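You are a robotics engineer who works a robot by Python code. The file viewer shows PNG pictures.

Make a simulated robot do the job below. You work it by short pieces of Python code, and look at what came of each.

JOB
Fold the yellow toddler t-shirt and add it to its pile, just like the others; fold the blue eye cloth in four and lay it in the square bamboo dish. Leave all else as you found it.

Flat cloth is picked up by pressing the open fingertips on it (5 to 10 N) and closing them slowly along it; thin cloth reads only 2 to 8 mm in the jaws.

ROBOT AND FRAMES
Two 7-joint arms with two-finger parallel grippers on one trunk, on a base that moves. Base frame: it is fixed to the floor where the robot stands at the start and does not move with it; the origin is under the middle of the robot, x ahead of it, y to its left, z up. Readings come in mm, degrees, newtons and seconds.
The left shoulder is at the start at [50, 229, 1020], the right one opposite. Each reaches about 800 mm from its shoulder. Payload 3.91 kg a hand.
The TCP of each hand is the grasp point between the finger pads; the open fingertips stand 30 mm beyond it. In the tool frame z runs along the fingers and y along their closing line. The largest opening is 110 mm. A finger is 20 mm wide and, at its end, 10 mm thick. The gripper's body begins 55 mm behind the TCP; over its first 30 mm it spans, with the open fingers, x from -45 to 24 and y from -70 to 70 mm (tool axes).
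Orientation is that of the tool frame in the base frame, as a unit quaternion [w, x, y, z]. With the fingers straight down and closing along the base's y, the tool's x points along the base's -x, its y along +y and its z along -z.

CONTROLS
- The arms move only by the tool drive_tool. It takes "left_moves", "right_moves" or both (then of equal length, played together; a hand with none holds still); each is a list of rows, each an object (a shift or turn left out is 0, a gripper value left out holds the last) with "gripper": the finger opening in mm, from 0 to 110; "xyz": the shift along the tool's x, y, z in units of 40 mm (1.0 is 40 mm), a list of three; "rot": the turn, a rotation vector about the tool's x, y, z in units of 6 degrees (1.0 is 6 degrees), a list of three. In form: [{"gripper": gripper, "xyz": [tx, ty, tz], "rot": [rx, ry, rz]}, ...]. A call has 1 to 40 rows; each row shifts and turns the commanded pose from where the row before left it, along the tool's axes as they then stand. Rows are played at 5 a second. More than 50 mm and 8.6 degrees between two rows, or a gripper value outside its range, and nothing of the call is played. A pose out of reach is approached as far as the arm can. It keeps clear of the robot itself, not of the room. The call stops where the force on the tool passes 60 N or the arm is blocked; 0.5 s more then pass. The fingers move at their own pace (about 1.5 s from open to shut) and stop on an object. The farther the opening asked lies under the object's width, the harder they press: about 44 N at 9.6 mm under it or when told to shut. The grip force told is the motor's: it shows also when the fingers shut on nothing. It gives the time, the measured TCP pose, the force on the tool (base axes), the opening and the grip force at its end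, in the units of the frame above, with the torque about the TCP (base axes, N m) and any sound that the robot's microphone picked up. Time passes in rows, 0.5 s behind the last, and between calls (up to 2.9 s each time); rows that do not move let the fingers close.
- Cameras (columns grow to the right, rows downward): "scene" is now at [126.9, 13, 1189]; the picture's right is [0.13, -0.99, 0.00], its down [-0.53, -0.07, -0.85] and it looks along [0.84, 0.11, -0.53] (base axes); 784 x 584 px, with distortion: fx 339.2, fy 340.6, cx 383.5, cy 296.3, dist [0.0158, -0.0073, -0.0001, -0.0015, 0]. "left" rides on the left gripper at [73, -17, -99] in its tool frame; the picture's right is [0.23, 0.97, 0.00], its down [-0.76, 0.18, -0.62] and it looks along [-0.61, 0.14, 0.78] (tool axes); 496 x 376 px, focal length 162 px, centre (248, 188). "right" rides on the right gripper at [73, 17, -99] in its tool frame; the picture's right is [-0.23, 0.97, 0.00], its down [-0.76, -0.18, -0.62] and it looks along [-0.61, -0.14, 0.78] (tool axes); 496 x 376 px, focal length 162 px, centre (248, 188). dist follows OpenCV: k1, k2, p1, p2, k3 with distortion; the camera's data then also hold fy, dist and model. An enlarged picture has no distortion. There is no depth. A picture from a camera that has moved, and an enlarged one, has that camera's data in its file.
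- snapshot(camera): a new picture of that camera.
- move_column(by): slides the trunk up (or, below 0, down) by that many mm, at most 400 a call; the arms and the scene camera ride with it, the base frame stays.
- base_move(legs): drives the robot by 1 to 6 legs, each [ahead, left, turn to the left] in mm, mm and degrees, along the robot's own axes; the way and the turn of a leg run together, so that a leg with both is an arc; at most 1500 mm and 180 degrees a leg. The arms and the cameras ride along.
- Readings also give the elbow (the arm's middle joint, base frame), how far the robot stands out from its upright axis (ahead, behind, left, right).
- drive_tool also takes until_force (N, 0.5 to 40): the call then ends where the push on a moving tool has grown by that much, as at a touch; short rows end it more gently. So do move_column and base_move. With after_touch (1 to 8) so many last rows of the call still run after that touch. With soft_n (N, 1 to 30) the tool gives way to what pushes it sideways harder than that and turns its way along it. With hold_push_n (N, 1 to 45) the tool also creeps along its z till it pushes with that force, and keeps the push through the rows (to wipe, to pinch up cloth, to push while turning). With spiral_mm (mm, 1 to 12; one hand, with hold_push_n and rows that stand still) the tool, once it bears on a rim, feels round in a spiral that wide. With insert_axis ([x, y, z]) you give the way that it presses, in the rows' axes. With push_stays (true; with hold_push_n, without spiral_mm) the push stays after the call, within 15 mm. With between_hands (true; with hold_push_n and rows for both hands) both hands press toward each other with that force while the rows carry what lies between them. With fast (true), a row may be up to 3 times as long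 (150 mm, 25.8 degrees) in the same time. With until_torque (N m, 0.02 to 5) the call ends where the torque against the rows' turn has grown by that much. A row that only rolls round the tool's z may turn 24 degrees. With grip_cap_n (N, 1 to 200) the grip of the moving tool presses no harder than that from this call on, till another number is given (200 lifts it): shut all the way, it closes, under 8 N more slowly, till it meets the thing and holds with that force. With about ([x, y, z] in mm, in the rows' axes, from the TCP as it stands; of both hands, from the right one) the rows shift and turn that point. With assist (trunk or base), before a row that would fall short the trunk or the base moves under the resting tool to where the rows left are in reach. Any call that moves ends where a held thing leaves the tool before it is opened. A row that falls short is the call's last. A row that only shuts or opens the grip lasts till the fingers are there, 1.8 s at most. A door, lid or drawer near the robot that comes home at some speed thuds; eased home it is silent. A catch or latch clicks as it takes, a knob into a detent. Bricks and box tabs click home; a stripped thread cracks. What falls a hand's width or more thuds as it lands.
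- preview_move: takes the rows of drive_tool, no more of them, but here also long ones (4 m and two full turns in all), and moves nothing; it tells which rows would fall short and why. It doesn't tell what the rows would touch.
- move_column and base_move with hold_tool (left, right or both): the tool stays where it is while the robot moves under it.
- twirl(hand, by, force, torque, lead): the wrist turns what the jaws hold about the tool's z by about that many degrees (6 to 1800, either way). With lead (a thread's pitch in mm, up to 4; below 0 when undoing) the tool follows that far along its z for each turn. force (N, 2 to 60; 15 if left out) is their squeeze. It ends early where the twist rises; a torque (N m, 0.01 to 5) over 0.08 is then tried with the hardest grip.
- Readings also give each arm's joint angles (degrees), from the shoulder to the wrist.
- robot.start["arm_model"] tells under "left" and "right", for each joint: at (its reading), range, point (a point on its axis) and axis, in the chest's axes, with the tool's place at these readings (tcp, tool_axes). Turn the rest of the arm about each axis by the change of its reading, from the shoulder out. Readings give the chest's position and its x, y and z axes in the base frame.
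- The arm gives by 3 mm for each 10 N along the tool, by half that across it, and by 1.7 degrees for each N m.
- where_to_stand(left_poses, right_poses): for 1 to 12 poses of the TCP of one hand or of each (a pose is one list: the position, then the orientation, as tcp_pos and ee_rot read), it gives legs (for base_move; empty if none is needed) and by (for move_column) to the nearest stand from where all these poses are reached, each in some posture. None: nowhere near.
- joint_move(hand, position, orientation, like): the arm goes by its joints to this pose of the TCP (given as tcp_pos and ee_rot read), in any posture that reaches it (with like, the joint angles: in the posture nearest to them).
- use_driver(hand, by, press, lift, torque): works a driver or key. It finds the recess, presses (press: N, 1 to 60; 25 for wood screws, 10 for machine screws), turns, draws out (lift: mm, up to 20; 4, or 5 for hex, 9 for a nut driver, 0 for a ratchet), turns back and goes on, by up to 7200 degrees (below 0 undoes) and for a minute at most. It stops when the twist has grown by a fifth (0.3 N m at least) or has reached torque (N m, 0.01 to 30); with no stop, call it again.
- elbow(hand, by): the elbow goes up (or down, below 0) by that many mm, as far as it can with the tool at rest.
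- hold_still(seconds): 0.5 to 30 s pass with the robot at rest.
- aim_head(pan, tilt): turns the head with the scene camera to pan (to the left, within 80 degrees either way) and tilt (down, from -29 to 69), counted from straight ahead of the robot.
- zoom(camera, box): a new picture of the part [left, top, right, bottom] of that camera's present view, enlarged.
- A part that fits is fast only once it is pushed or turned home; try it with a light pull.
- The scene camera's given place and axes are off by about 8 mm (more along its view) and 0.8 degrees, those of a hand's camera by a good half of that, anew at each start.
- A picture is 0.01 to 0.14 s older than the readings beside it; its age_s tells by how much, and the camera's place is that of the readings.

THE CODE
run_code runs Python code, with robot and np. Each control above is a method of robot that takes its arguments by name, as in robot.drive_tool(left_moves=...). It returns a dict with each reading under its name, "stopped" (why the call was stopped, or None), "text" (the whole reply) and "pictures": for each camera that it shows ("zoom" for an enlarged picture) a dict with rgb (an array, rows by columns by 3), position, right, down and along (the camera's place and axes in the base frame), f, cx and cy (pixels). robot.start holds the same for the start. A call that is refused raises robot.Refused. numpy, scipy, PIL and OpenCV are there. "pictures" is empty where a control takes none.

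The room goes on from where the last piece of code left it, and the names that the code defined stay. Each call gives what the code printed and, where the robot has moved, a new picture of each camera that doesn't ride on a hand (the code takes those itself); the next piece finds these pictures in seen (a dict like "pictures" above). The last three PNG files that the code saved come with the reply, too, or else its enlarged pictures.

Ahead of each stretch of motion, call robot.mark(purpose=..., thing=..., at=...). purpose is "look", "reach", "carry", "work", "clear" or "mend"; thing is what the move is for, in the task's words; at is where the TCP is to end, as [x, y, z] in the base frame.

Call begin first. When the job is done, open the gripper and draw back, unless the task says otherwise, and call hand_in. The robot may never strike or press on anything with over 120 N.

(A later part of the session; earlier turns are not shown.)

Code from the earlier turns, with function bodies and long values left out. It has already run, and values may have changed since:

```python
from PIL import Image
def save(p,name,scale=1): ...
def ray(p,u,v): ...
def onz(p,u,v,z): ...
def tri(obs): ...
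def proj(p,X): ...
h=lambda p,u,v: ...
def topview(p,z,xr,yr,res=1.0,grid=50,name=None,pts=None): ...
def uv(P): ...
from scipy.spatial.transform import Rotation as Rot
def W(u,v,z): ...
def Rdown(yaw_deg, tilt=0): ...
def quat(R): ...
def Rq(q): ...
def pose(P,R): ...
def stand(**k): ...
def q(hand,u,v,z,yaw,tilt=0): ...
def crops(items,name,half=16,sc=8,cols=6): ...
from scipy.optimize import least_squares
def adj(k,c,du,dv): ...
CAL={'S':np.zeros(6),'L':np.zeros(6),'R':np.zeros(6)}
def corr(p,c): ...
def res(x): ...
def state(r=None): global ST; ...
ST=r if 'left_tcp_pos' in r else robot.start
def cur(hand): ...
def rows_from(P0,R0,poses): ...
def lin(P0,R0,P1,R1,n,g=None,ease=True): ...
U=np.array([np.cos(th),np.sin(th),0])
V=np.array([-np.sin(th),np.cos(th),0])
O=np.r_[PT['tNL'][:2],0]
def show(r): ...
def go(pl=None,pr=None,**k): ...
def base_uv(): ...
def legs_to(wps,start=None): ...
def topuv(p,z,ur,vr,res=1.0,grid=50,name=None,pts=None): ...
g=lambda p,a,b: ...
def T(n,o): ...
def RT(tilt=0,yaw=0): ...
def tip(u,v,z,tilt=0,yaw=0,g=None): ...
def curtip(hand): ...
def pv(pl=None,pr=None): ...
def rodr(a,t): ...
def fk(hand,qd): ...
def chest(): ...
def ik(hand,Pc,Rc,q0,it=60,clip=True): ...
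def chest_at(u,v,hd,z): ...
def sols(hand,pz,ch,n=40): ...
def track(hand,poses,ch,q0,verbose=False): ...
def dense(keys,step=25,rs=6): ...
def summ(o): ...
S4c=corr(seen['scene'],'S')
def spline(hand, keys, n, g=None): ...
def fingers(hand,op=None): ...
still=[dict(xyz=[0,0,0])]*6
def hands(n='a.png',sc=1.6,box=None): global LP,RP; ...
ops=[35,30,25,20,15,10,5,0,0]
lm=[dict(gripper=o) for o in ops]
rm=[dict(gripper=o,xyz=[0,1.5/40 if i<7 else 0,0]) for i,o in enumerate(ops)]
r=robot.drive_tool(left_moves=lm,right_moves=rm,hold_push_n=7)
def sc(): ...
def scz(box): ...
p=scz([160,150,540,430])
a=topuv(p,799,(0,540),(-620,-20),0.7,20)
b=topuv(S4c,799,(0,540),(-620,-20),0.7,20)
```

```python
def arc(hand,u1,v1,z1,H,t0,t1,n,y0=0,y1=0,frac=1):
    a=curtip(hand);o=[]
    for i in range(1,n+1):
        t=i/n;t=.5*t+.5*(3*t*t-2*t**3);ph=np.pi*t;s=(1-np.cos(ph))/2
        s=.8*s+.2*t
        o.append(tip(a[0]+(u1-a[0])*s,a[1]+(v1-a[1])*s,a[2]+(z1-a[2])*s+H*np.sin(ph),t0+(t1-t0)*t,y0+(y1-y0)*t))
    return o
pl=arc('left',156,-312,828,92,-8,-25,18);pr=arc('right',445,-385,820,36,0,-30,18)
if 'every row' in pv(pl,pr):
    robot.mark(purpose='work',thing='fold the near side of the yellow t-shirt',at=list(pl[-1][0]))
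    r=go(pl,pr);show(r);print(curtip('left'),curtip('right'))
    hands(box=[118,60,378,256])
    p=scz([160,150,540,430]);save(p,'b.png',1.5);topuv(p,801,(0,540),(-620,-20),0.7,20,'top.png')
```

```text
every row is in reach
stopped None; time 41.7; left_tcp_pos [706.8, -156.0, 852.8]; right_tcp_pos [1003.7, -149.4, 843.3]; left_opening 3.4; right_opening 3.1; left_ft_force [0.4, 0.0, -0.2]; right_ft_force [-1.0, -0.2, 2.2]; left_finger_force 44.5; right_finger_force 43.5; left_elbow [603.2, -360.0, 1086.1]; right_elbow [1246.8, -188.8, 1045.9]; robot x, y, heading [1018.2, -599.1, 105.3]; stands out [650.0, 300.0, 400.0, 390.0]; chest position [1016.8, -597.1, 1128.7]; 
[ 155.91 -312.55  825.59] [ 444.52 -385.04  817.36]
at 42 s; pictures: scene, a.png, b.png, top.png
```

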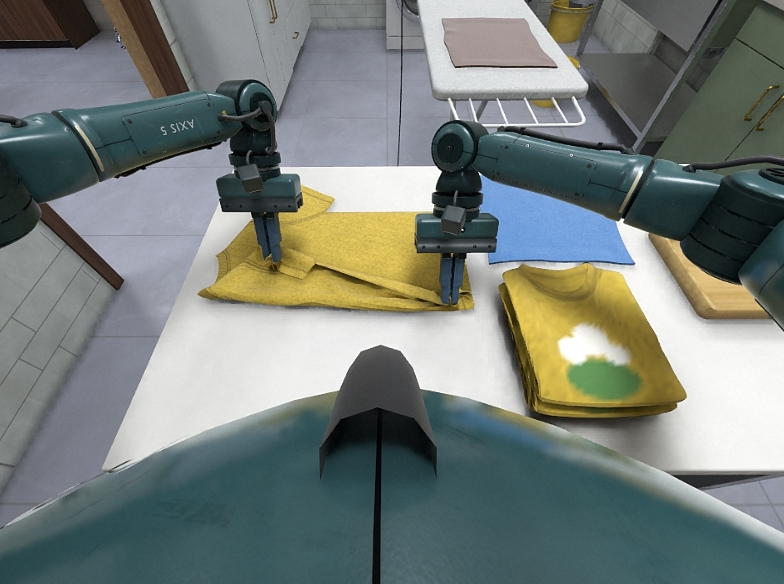

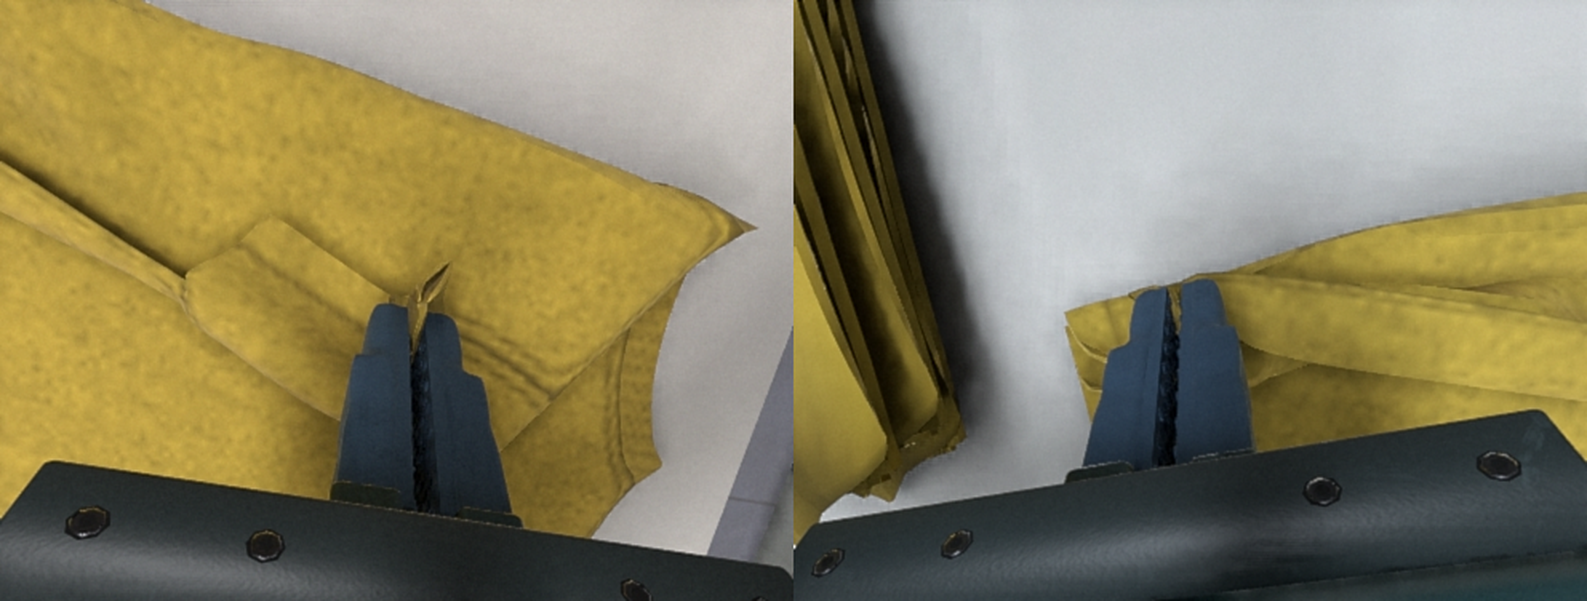

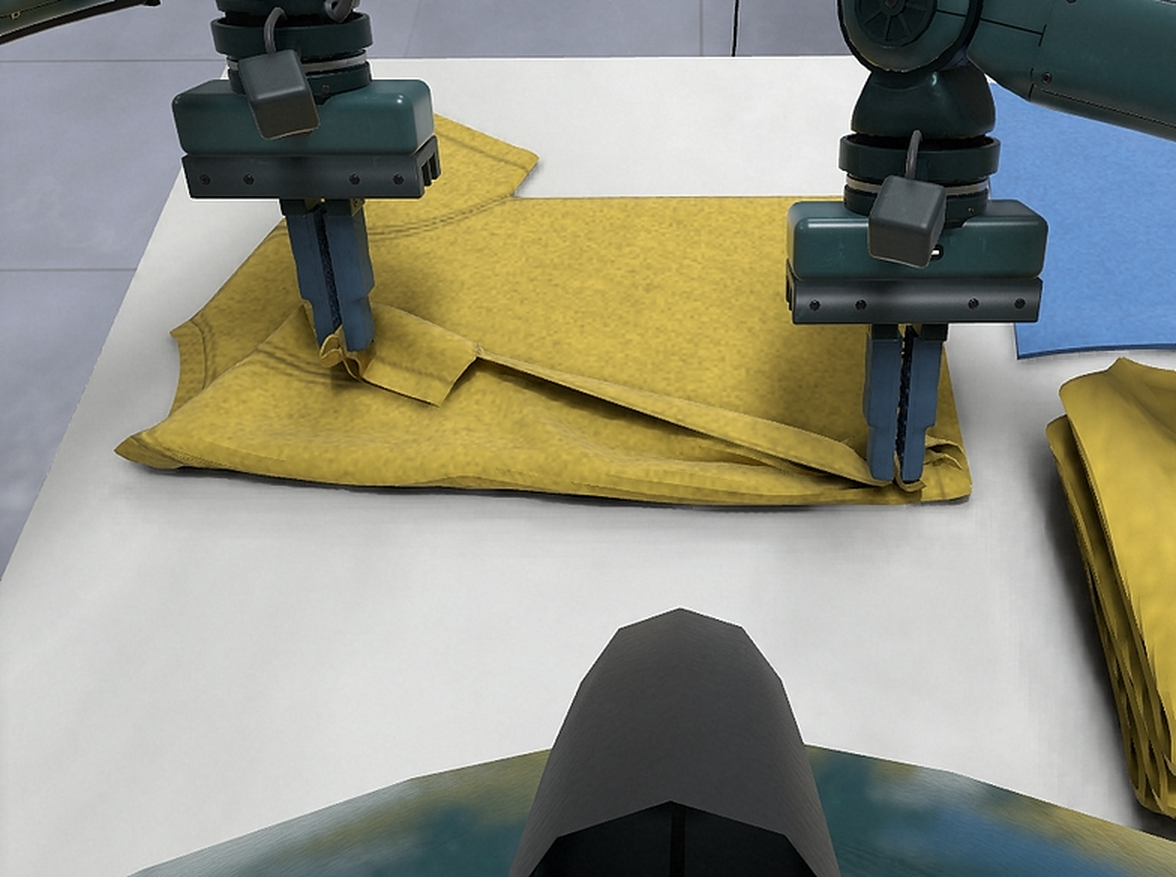

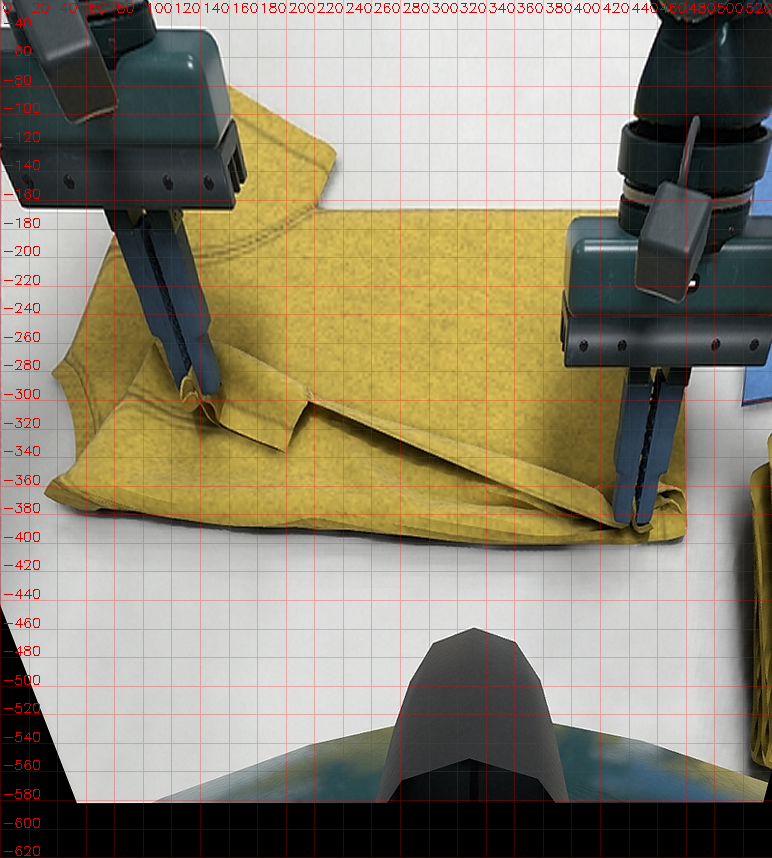

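```python
a=robot.zoom(camera='right',box=[190,130,280,198])['pictures']['zoom'];save(a,'a.png',2)
b=robot.zoom(camera='scene',box=[380,255,500,345])['pictures']['zoom'];save(b,'b.png',1.5)
c=robot.zoom(camera='scene',box=[190,230,330,335])['pictures']['zoom'];save(c,'c.png',1.5)
print(ST['left_joint angles'],ST['right_joint angles'])
```

```text
[81.9, 23.8, -95.9, 59.3, -77.6, 99.0, -144.9] [73.3, 22.7, -85.9, 74.4, 100.0, -101.7, 54.0]
at 42 s; pictures: a.png, b.png, c.png
```

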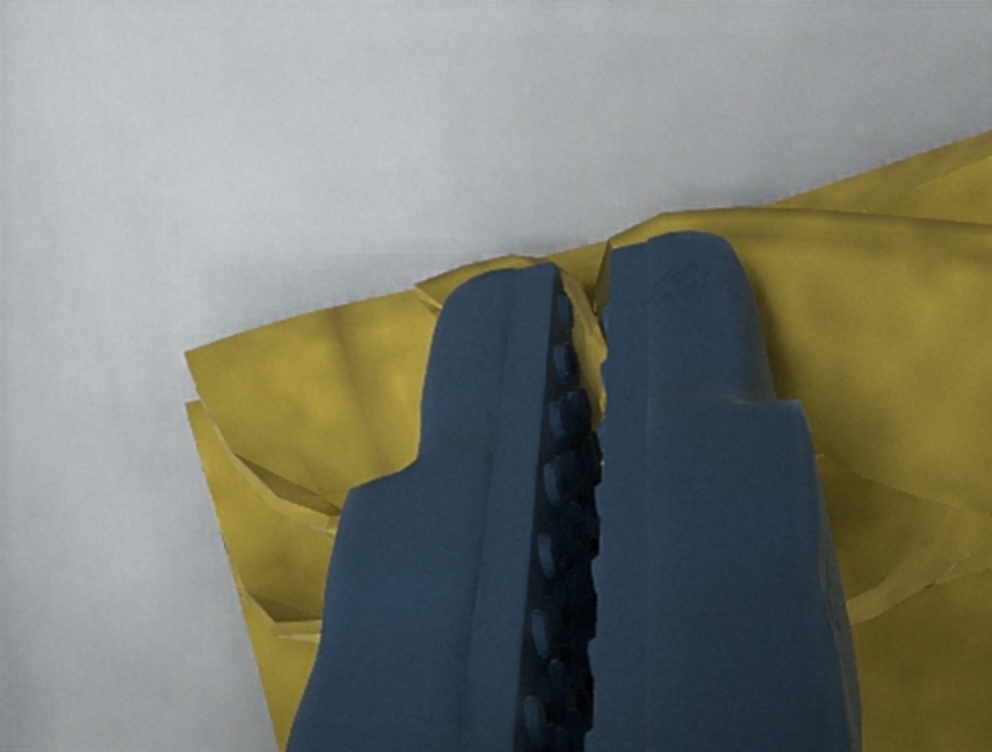

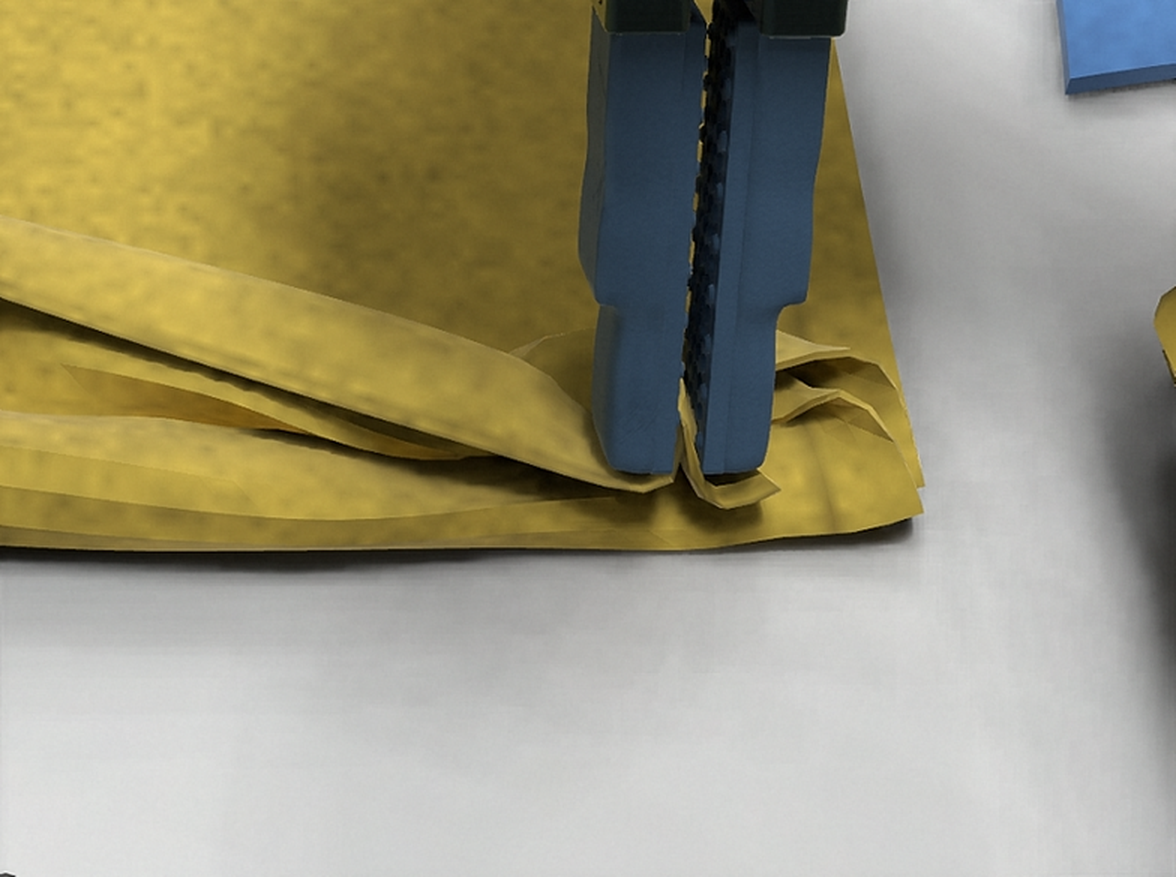

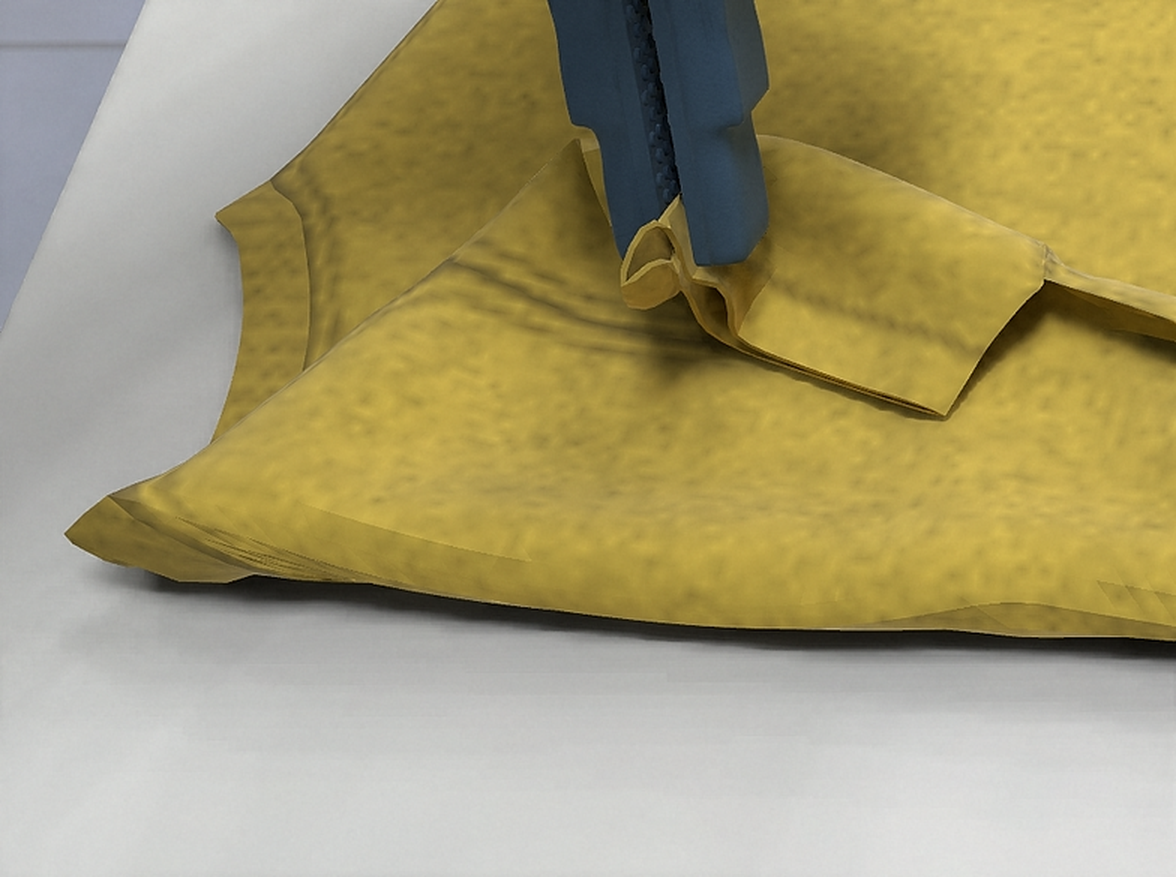

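```python
def stand2(L=None,R=None):
    a={}
    if L:a['left_poses']=[pose(p[0],p[1]) for p in L]
    if R:a['right_poses']=[pose(p[0],p[1]) for p in R]
    r=robot.where_to_stand(**a);u,v,hd=base_uv()
    if r.get('legs') is None: print(r['text']);return
    for a_,l,t in r['legs']:
        c,s=np.cos(np.radians(hd)),np.sin(np.radians(hd));u+=c*a_-s*l;v+=s*a_+c*l;hd+=t
    print(r['legs'],r['by'],'->',round(u),round(v),round(hd))
stand2([tip(147,-100,800,0,90)],[tip(465,-188,800,0,90)])
stand2([tip(147,-100,800,0,90)],[tip(465,-100,800,0,90)])
stand2([tip(535,-60,800,0,90)],[tip(765,-60,800,0,90)])
stand2([tip(535,-60,800,25,0)],[tip(765,-60,800,25,0)])
def tipr(u,v,z,lean=0,yaw=0,g=None,side=0):
    # yaw about the vertical first, then lean about the table's long axis (fingers point away from the robot for lean>0)
    R=Rot.from_rotvec(np.radians(lean)*U).as_matrix()@Rot.from_rotvec(-np.radians(side)*V).as_matrix()@RT(0,yaw)
    return (W(u,v,z)-30*R[:,2],R,g)
print(np.abs(tipr(0,0,0,20)[1]-tip(0,0,0,20)[1]).max(), uv(O+tipr(0,0,0,0,0,None,20)[1][:,2]))
for z in (1130,1170):
  ch=chest_at(343,-808,90,z)
  for yl in(90,):
    k=[(*cur('left'),None),tipr(156,-440,920,-15),tipr(158,-550,805,-8),tipr(150,-560,830,0,yl/2),tipr(147,-560,801,0,yl),tipr(147,-430,910,-12,yl),tipr(147,-305,815,-25,yl)]
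    print(z,'L',summ(track('left',dense(k,40,10),ch,ST['left_joint angles'])))
  for yr in(90,-90):
    k=[(*cur('right'),None),tipr(445,-430,850,-15),tipr(445,-475,805,0),tipr(450,-475,830,0,yr/2),tipr(465,-475,801,0,yr),tipr(465,-430,845,-18,yr),tipr(465,-385,815,-35,yr)]
    print(z,'R',yr,summ(track('right',dense(k,40,10),ch,ST['right_joint angles'])))
```

```text
[[1125.0, 225.0, 0.0]] -100.0 -> 110 315 90
[[1125.0, 225.0, 0.0]] -100.0 -> 110 315 90
legs: None
by: None
legs: None
by: None
5.551115123125783e-17 [ 0.34  0.   -0.94]
1130 L err 0.071 margin 0 j4 at 14/31 elbowz>=1082
1130 R 90 err 0.001 margin 18 j6 at 0/19 elbowz>=1068
1130 R -90 err 0.001 margin 2 j7 at 14/19 elbowz>=1004
1170 L err 0.001 margin 2 j4 at 15/31 elbowz>=1091
1170 R 90 err 0.001 margin 20 j6 at 0/19 elbowz>=1084
1170 R -90 err 0.001 margin 5 j7 at 14/19 elbowz>=1018
at 42 s; pictures: scene
```

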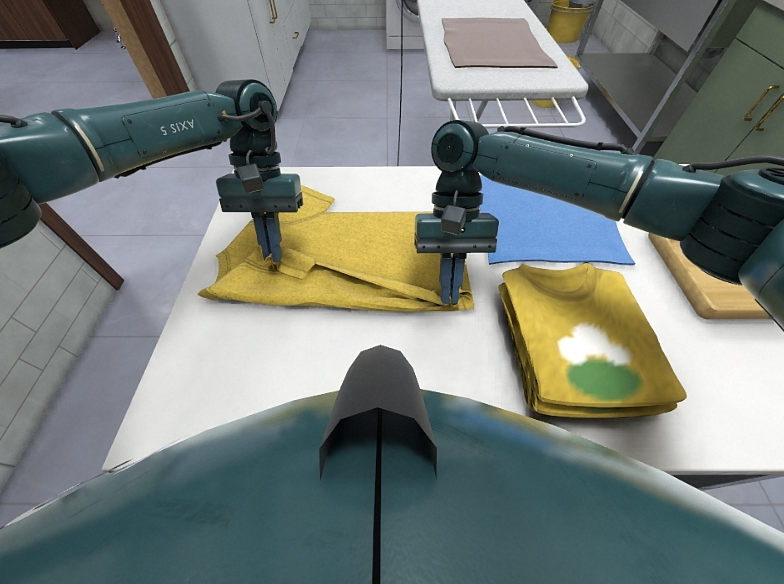

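```python
pl=arc('left',158,-549,805,92,-25,-8,16);pr=arc('right',447,-472,807,36,-30,0,16)
for o in (12,24,36):
    pl.append((pl[-1][0],pl[-1][1],o));pr.append((pr[-1][0],pr[-1][1],o))
if 'every row' in pv(pl,pr):
    robot.mark(purpose='mend',thing='near side of the yellow t-shirt (folded too deep; lay back for a new grip)',at=list(pl[-1][0]))
    r=go(pl,pr);show(r)
    r=robot.move_column(by=50);show(r);print(curtip('left'),curtip('right'))
    hands(box=[118,60,378,256])
    p=scz([160,150,540,430]);topuv(p,799,(0,540),(-620,-20),0.7,20,'top.png')
```

```text
every row is in reach
stopped None; time 50.8; left_tcp_pos [772.3, -392.4, 835.4]; right_tcp_pos [1033.0, -247.4, 837.1]; left_opening 36.4; right_opening 36.0; left_ft_force [-0.3, 0.0, -0.2]; right_ft_force [-0.2, 0.6, 0.3]; left_finger_force 0.0; right_finger_force 0.0; left_elbow [499.2, -491.1, 1088.9]; right_elbow [1331.1, -208.0, 1047.1]; robot x, y, heading [1018.2, -599.1, 105.3]; stands out [380.0, 300.0, 540.0, 460.0]; chest position [1016.8, -596.9, 1128.6]; 
stopped None; time 52.0; left_tcp_pos [772.7, -392.4, 884.8]; right_tcp_pos [1032.8, -247.0, 886.7]; left_opening 36.4; right_opening 36.0; left_ft_force [-0.1, -0.2, -0.3]; right_ft_force [-0.2, 0.2, 0.4]; left_finger_force 0.1; right_finger_force 0.0; left_elbow [498.9, -491.1, 1138.1]; right_elbow [1331.0, -206.9, 1101.1]; robot x, y, heading [1018.2, -599.1, 105.3]; stands out [380.0, 300.0, 540.0, 460.0]; chest position [1016.8, -597.0, 1179.0]; 
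[ 159.03 -549.47  855.09] [ 447.53 -471.76  856.7 ]
at 52 s; pictures: scene, a.png, top.png
```

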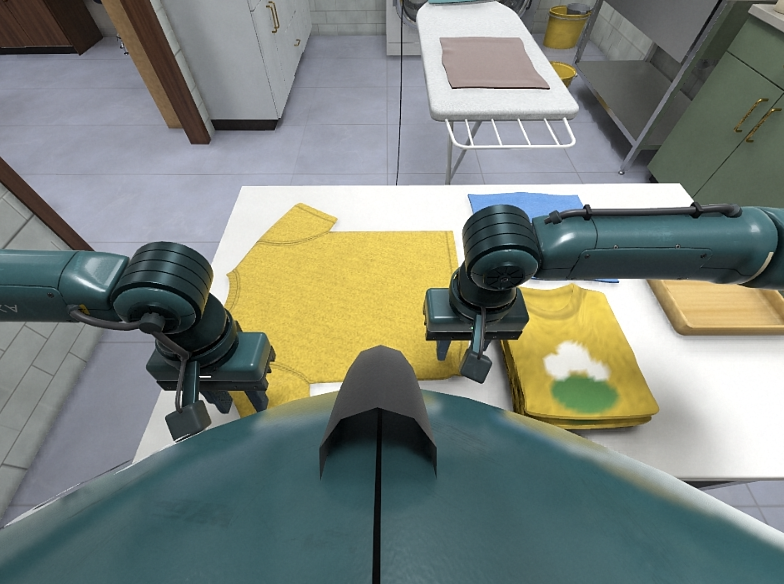

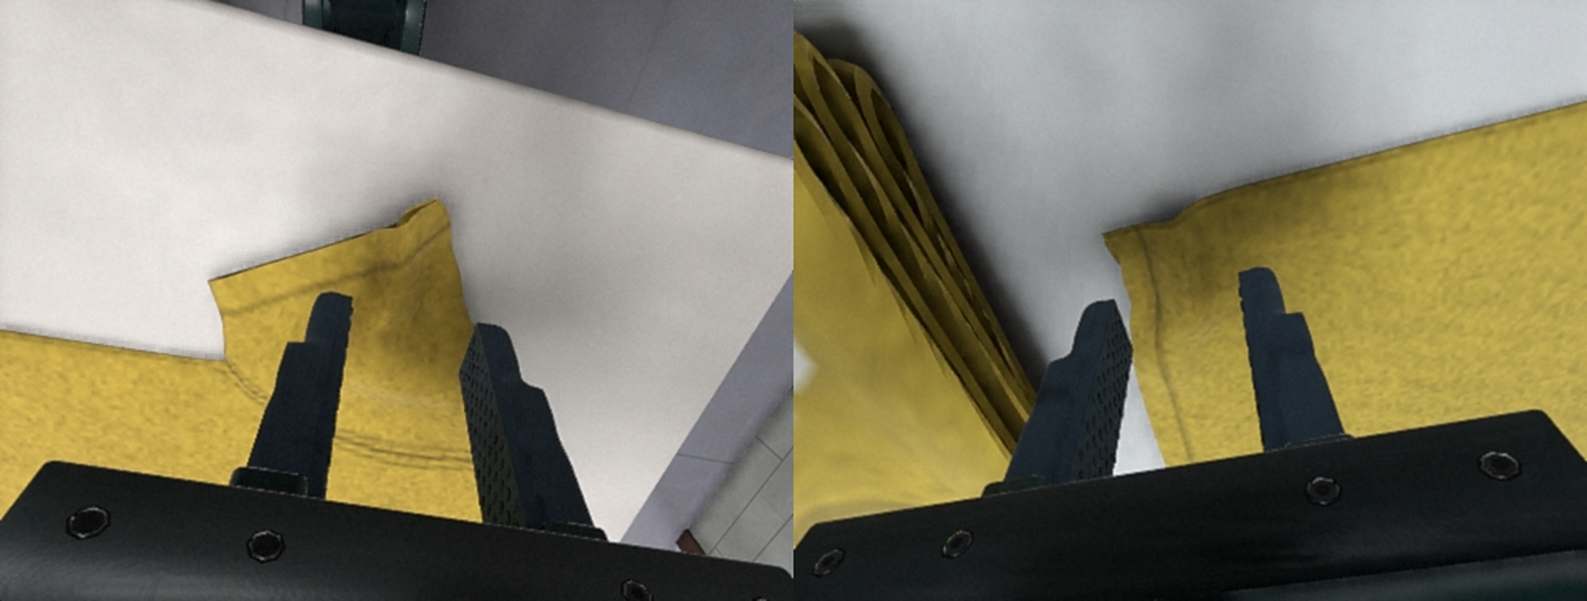

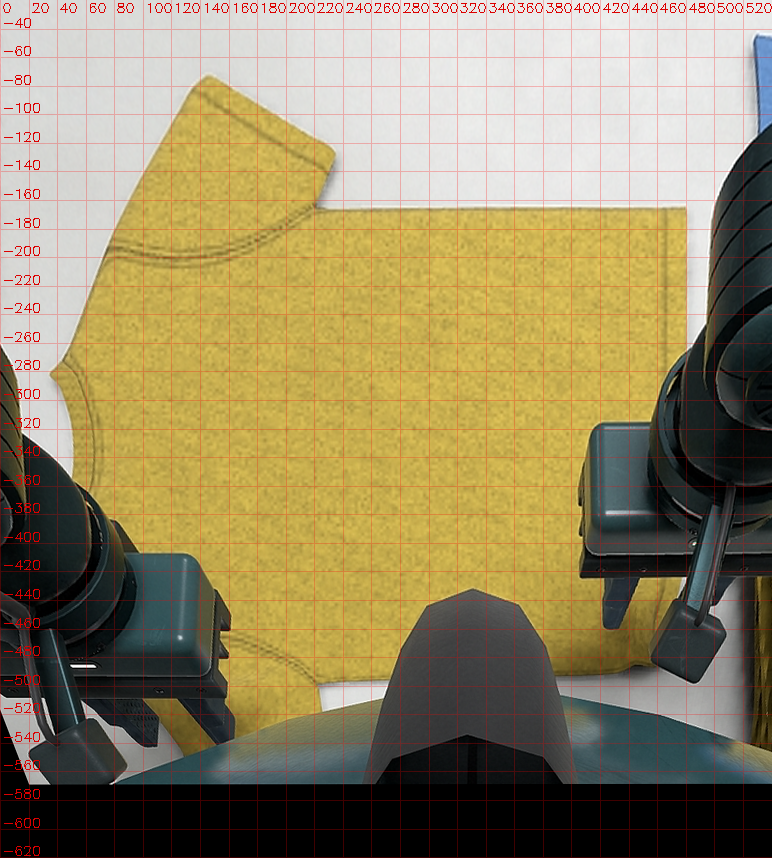

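```python
def fing(hand,p,pts): 
    P,R=cur(hand);return proj(p,[P+R@np.array(x) for x in pts])
for hand,p,c in(('left',LP,'L'),('right',RP,'R')):
    op=ST[hand+'_opening']
    print(hand,'raw',(fing(hand,p,[(8,-op/2,28.5),(8,op/2,28.5)])*1.6).round().tolist(),'cal',(fing(hand,corr(p,c),[(8,-op/2,28.5),(8,op/2,28.5)])*1.6).round().tolist())
save(LP,'a.png',3);save(RP,'b.png',3)
```

```text
left raw [[336.0, 287.0], [461.0, 313.0]] cal [[335.0, 293.0], [456.0, 318.0]]
right raw [[330.0, 311.0], [452.0, 285.0]] cal [[333.0, 301.0], [457.0, 275.0]]
at 52 s; pictures: a.png, b.png
```

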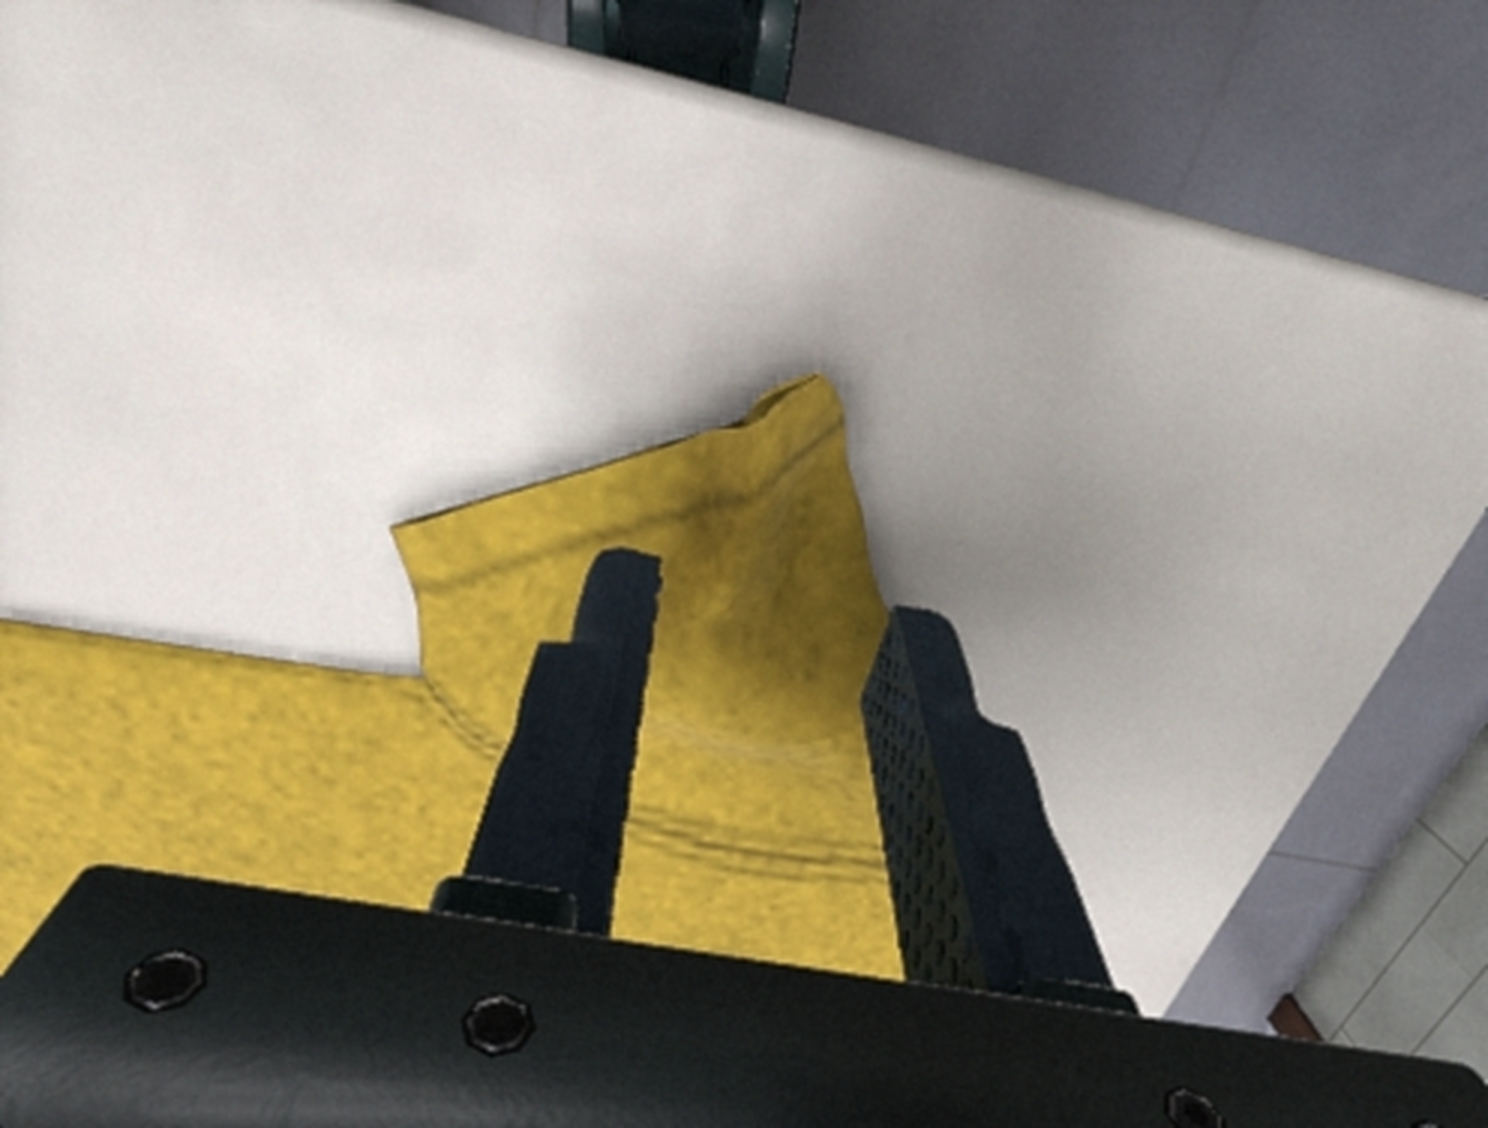

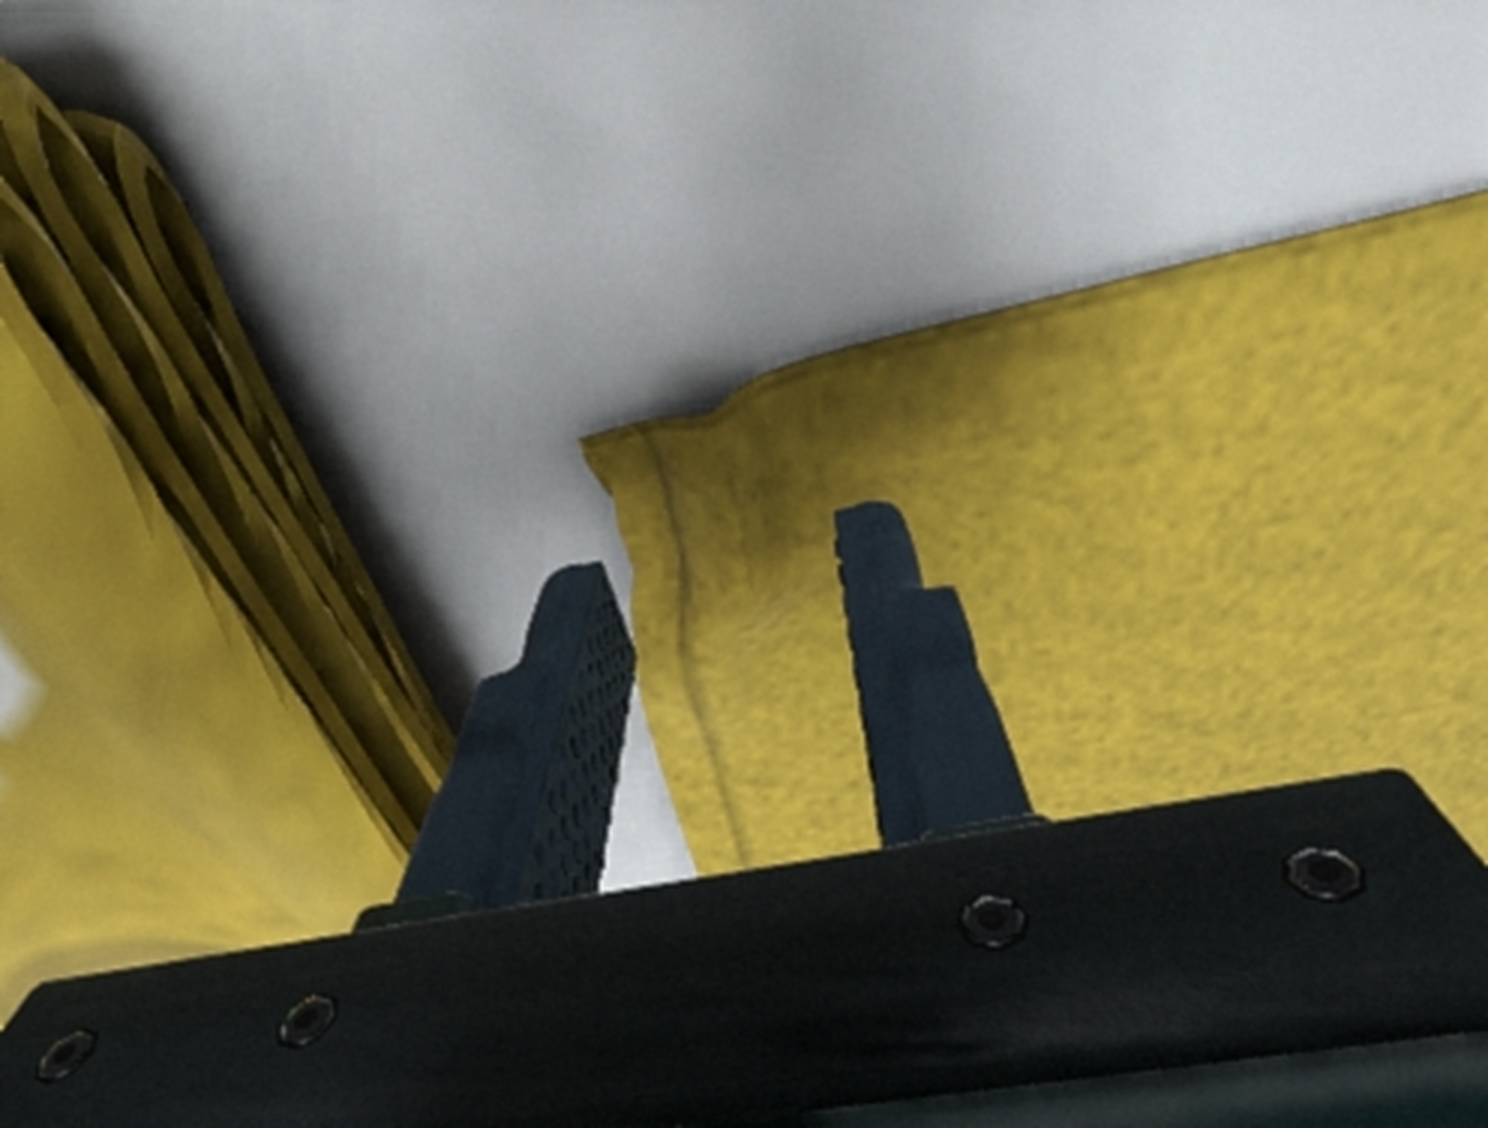

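```python
for hand,p,c,ob in(('left',LP,'L',[(660,557),(893,606)]),('right',RP,'R',[(601,562),(835,511)])):
    op=ST[hand+'_opening'];ob=np.array(ob)/3;c0=CAL[c].copy()
    f_=lambda x:np.r_[(fing(hand,corr(p,x),[(8,-op/2,28.5),(8,op/2,28.5)])-ob).ravel()/1.0,(x-c0)/[4,4,4,.3,.3,.3]]
    CAL[c]=least_squares(f_,c0).x;print(c,CAL[c],f_(CAL[c])[:4])
Lc,Rc=corr(LP,'L'),corr(RP,'R')
for n,(a,b) in dict(tip=(820,374),cuff2=(391,527),armpit=(422,676),edge=(0,620)).items(): print(n,uv(onz(Lc,a/3,b/3,800)))
for n,(a,b) in dict(corner=(581,439),ridge=(715,413),e1=(850,345),e2=(1488,190),hem=(695,875)).items(): print(n,uv(onz(Rc,a/3,b/3,800)))
a=topuv(Lc,800,(80,260),(-620,-460),0.25,20);b=topuv(Rc,800,(350,530),(-540,-380),0.25,20);Image.fromarray(np.hstack([a,b])).save('top.png')
```

```text
L [-3.8  -2.7  -0.85  0.01 -0.29  0.17] [ 0.29  0.34 -0.45 -0.41]
R [ 1.9   2.16  2.64 -0.22  0.14 -0.06] [ 0.12 -0.23 -0.02  0.23]
tip [ 152.64 -579.52  800.  ]
cuff2 [ 232.82 -530.8   800.  ]
armpit [ 224.84 -496.7   800.  ]
edge [ 314.89 -491.73  800.  ]
corner [ 477.02 -478.92  800.  ]
ridge [ 449.21 -477.96  800.  ]
e1 [ 420.92 -484.84  800.  ]
e2 [ 308.33 -485.62  800.  ]
hem [ 487.24 -348.73  800.  ]
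at 52 s; pictures: top.png
```

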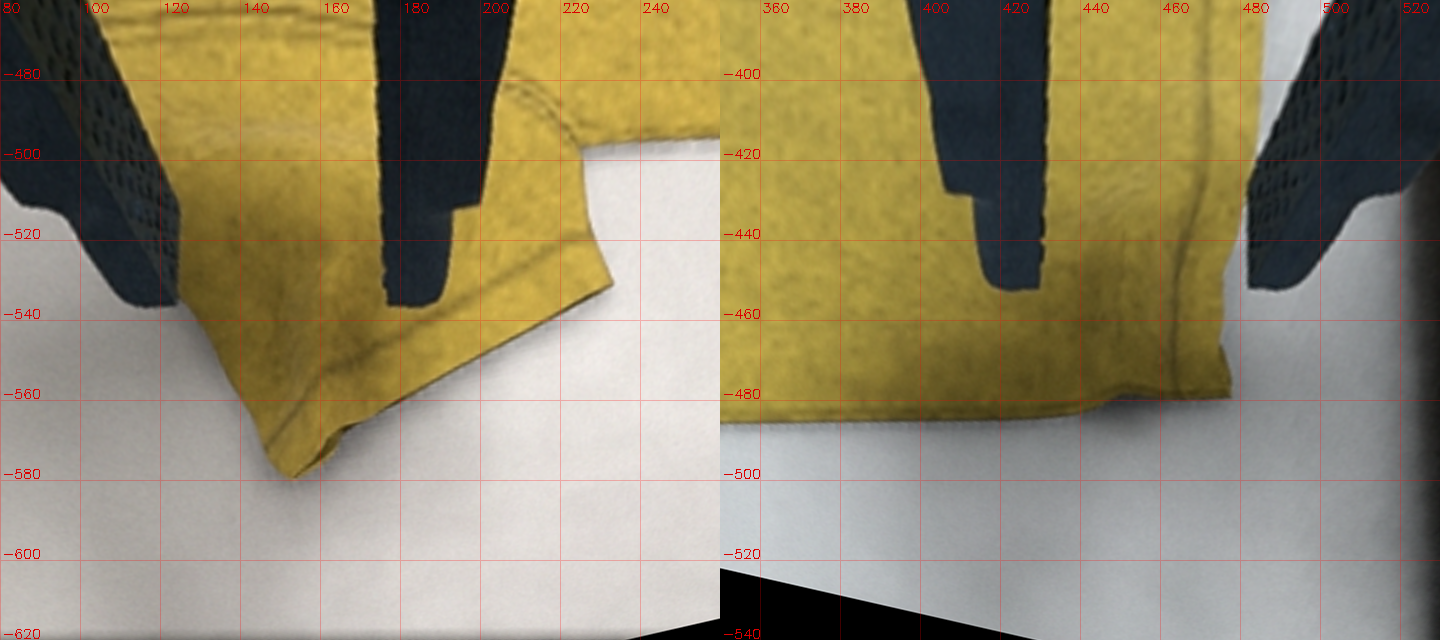

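```python
pl=lin(*cur('left'),*tipr(158,-556,822,0,90)[:2],14,g=31);pr=lin(*cur('right'),*tipr(464,-463,822,0,90)[:2],14,g=31)
t=pv(pl,pr)
if 'every row' in t:
    robot.mark(purpose='reach',thing='near sleeve tip and hem corner of the yellow t-shirt',at=list(tipr(464,-463,801,0,90)[0]))
    r=go(pl,pr);show(r);print(curtip('left'),curtip('right'),ST['left_joint angles'])
def check(z=800,half=70,res=.25):
    ims=[]
    for hand,c in(('left','L'),('right','R')):
        p=corr(robot.zoom(camera=hand,box=[138,60,358,227])['pictures']['zoom'],c);c_=curtip(hand)
        ims.append(topuv(p,z,(round(c_[0])-half,round(c_[0])+half),(round(c_[1])-half,round(c_[1])+half),res,20,pts=[uv(f) for f in fingers(hand)]))
    Image.fromarray(np.hstack(ims)).save('top.png')
hands(box=[138,60,358,227]);check()
```

```text
every row is in reach
stopped None; time 55.3; left_tcp_pos [774.5, -402.7, 852.5]; right_tcp_pos [1046.7, -234.3, 852.3]; left_opening 31.3; right_opening 30.9; left_ft_force [-0.3, 0.0, -0.2]; right_ft_force [-0.5, 0.4, 0.4]; left_finger_force 0.1; right_finger_force 0.1; left_elbow [500.0, -512.9, 1096.9]; right_elbow [1335.8, -204.8, 1117.1]; robot x, y, heading [1018.2, -599.1, 105.3]; stands out [400.0, 300.0, 540.0, 470.0]; chest position [1016.6, -597.3, 1179.8]; 
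[ 158.02 -555.73  822.5 ] [ 464.45 -463.21  822.3 ] [64.8, 56.3, -99.6, 139.5, -122.6, 81.7, -3.5]
at 55 s; pictures: scene, a.png, top.png
```

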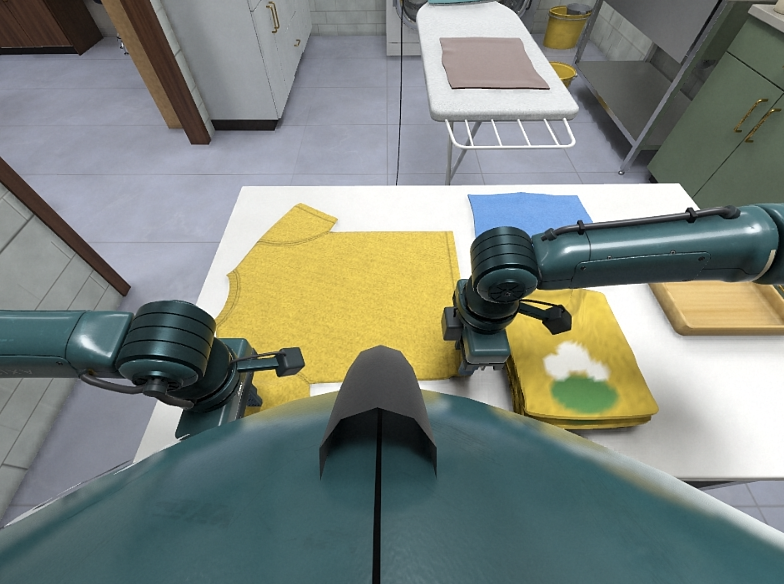

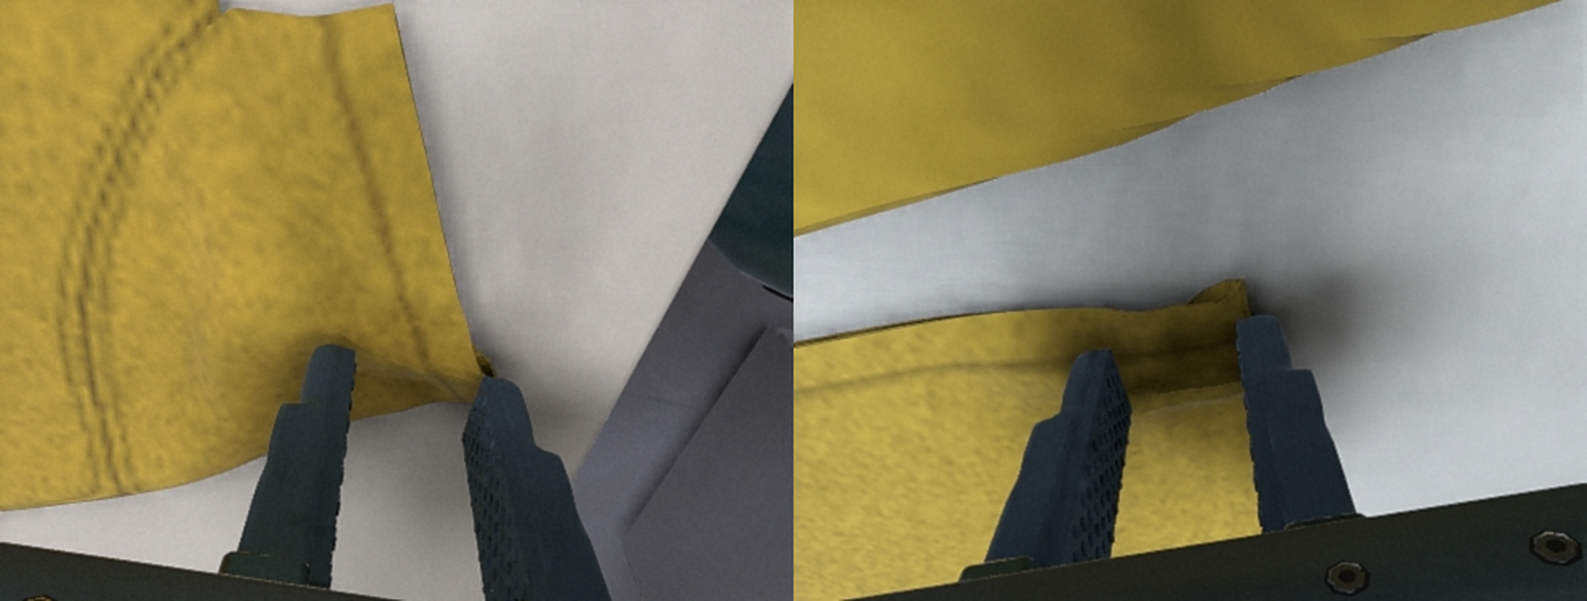

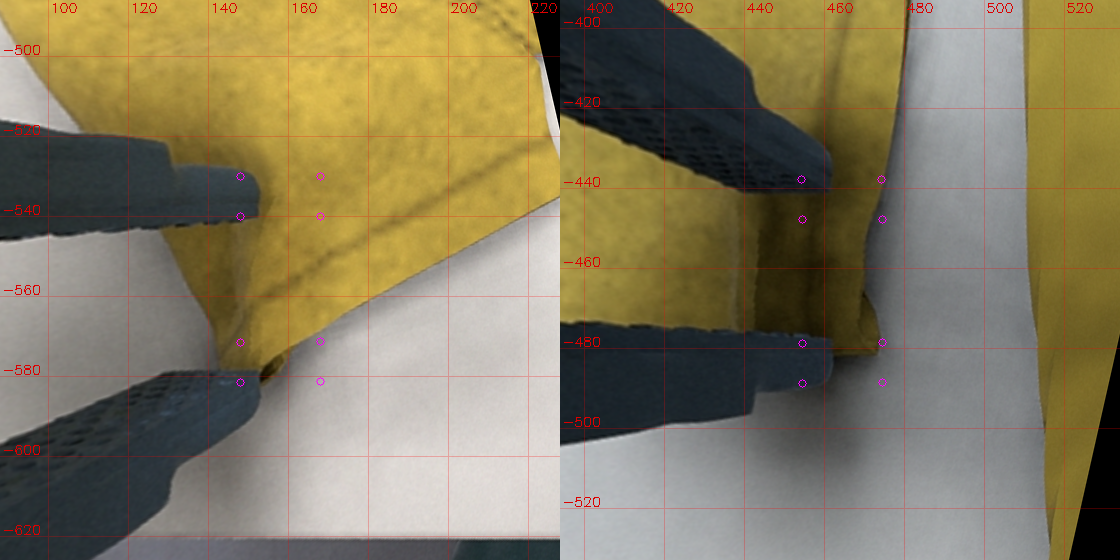

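```python
r=go(lin(*cur('left'),*tipr(154,-556,807,0,90)[:2],3),lin(*cur('right'),*tipr(461,-458,808,0,90)[:2],3));show(r)
def pinch(hs,op0,f=7,wait=6,shift=None,step=5):
    ops=list(np.arange(op0-step,3.9,-step))+[0,0];a={}
    for hand in hs:
        rows=[dict(xyz=[0,0,0]) for _ in range(wait)];R=cur(hand)[1]
        d=np.zeros(3) if not shift or hand not in shift else R.T@(U*shift[hand][0]+V*shift[hand][1])/40/(len(ops)-1)
        rows+=[dict(gripper=float(o),xyz=[float(x) for x in (d if i<len(ops)-1 else d*0)]) for i,o in enumerate(ops)]
        a[hand+'_moves']=rows
    r=robot.drive_tool(**a,hold_push_n=f);show(r);print(curtip('left'),curtip('right'));return r
pinch(['left','right'],31)
hands(box=[168,100,328,220])
p=scz([160,150,540,430]);topuv(p,799,(0,540),(-620,-20),0.7,20,'top.png');
```

```text
stopped None; time 56.4; left_tcp_pos [770.2, -404.5, 836.9]; right_tcp_pos [1042.6, -231.0, 838.0]; left_opening 31.3; right_opening 30.9; left_ft_force [-0.1, -0.2, -0.2]; right_ft_force [0.2, -0.1, 0.3]; left_finger_force 0.1; right_finger_force 0.0; left_elbow [499.0, -518.1, 1092.1]; right_elbow [1329.9, -203.9, 1109.0]; robot x, y, heading [1018.2, -599.1, 105.3]; stands out [400.0, 300.0, 540.0, 470.0]; chest position [1016.6, -597.3, 1179.8]; 
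stopped None; time 78.5; left_tcp_pos [770.9, -404.7, 830.1]; right_tcp_pos [1041.6, -230.0, 833.5]; left_opening 2.4; right_opening 3.4; left_ft_force [-1.1, -0.2, 7.8]; right_ft_force [-0.2, -0.1, 7.0]; left_finger_force 9.2; right_finger_force 16.3; left_elbow [501.0, -518.0, 1087.1]; right_elbow [1331.0, -205.1, 1106.1]; robot x, y, heading [1018.2, -599.1, 105.3]; stands out [400.0, 300.0, 540.0, 470.0]; chest position [1017.2, -597.8, 1179.7]; 
[ 153.92 -556.66  800.1 ] [ 460.41 -457.53  803.5 ]
at 79 s; pictures: scene, a.png, top.png
```

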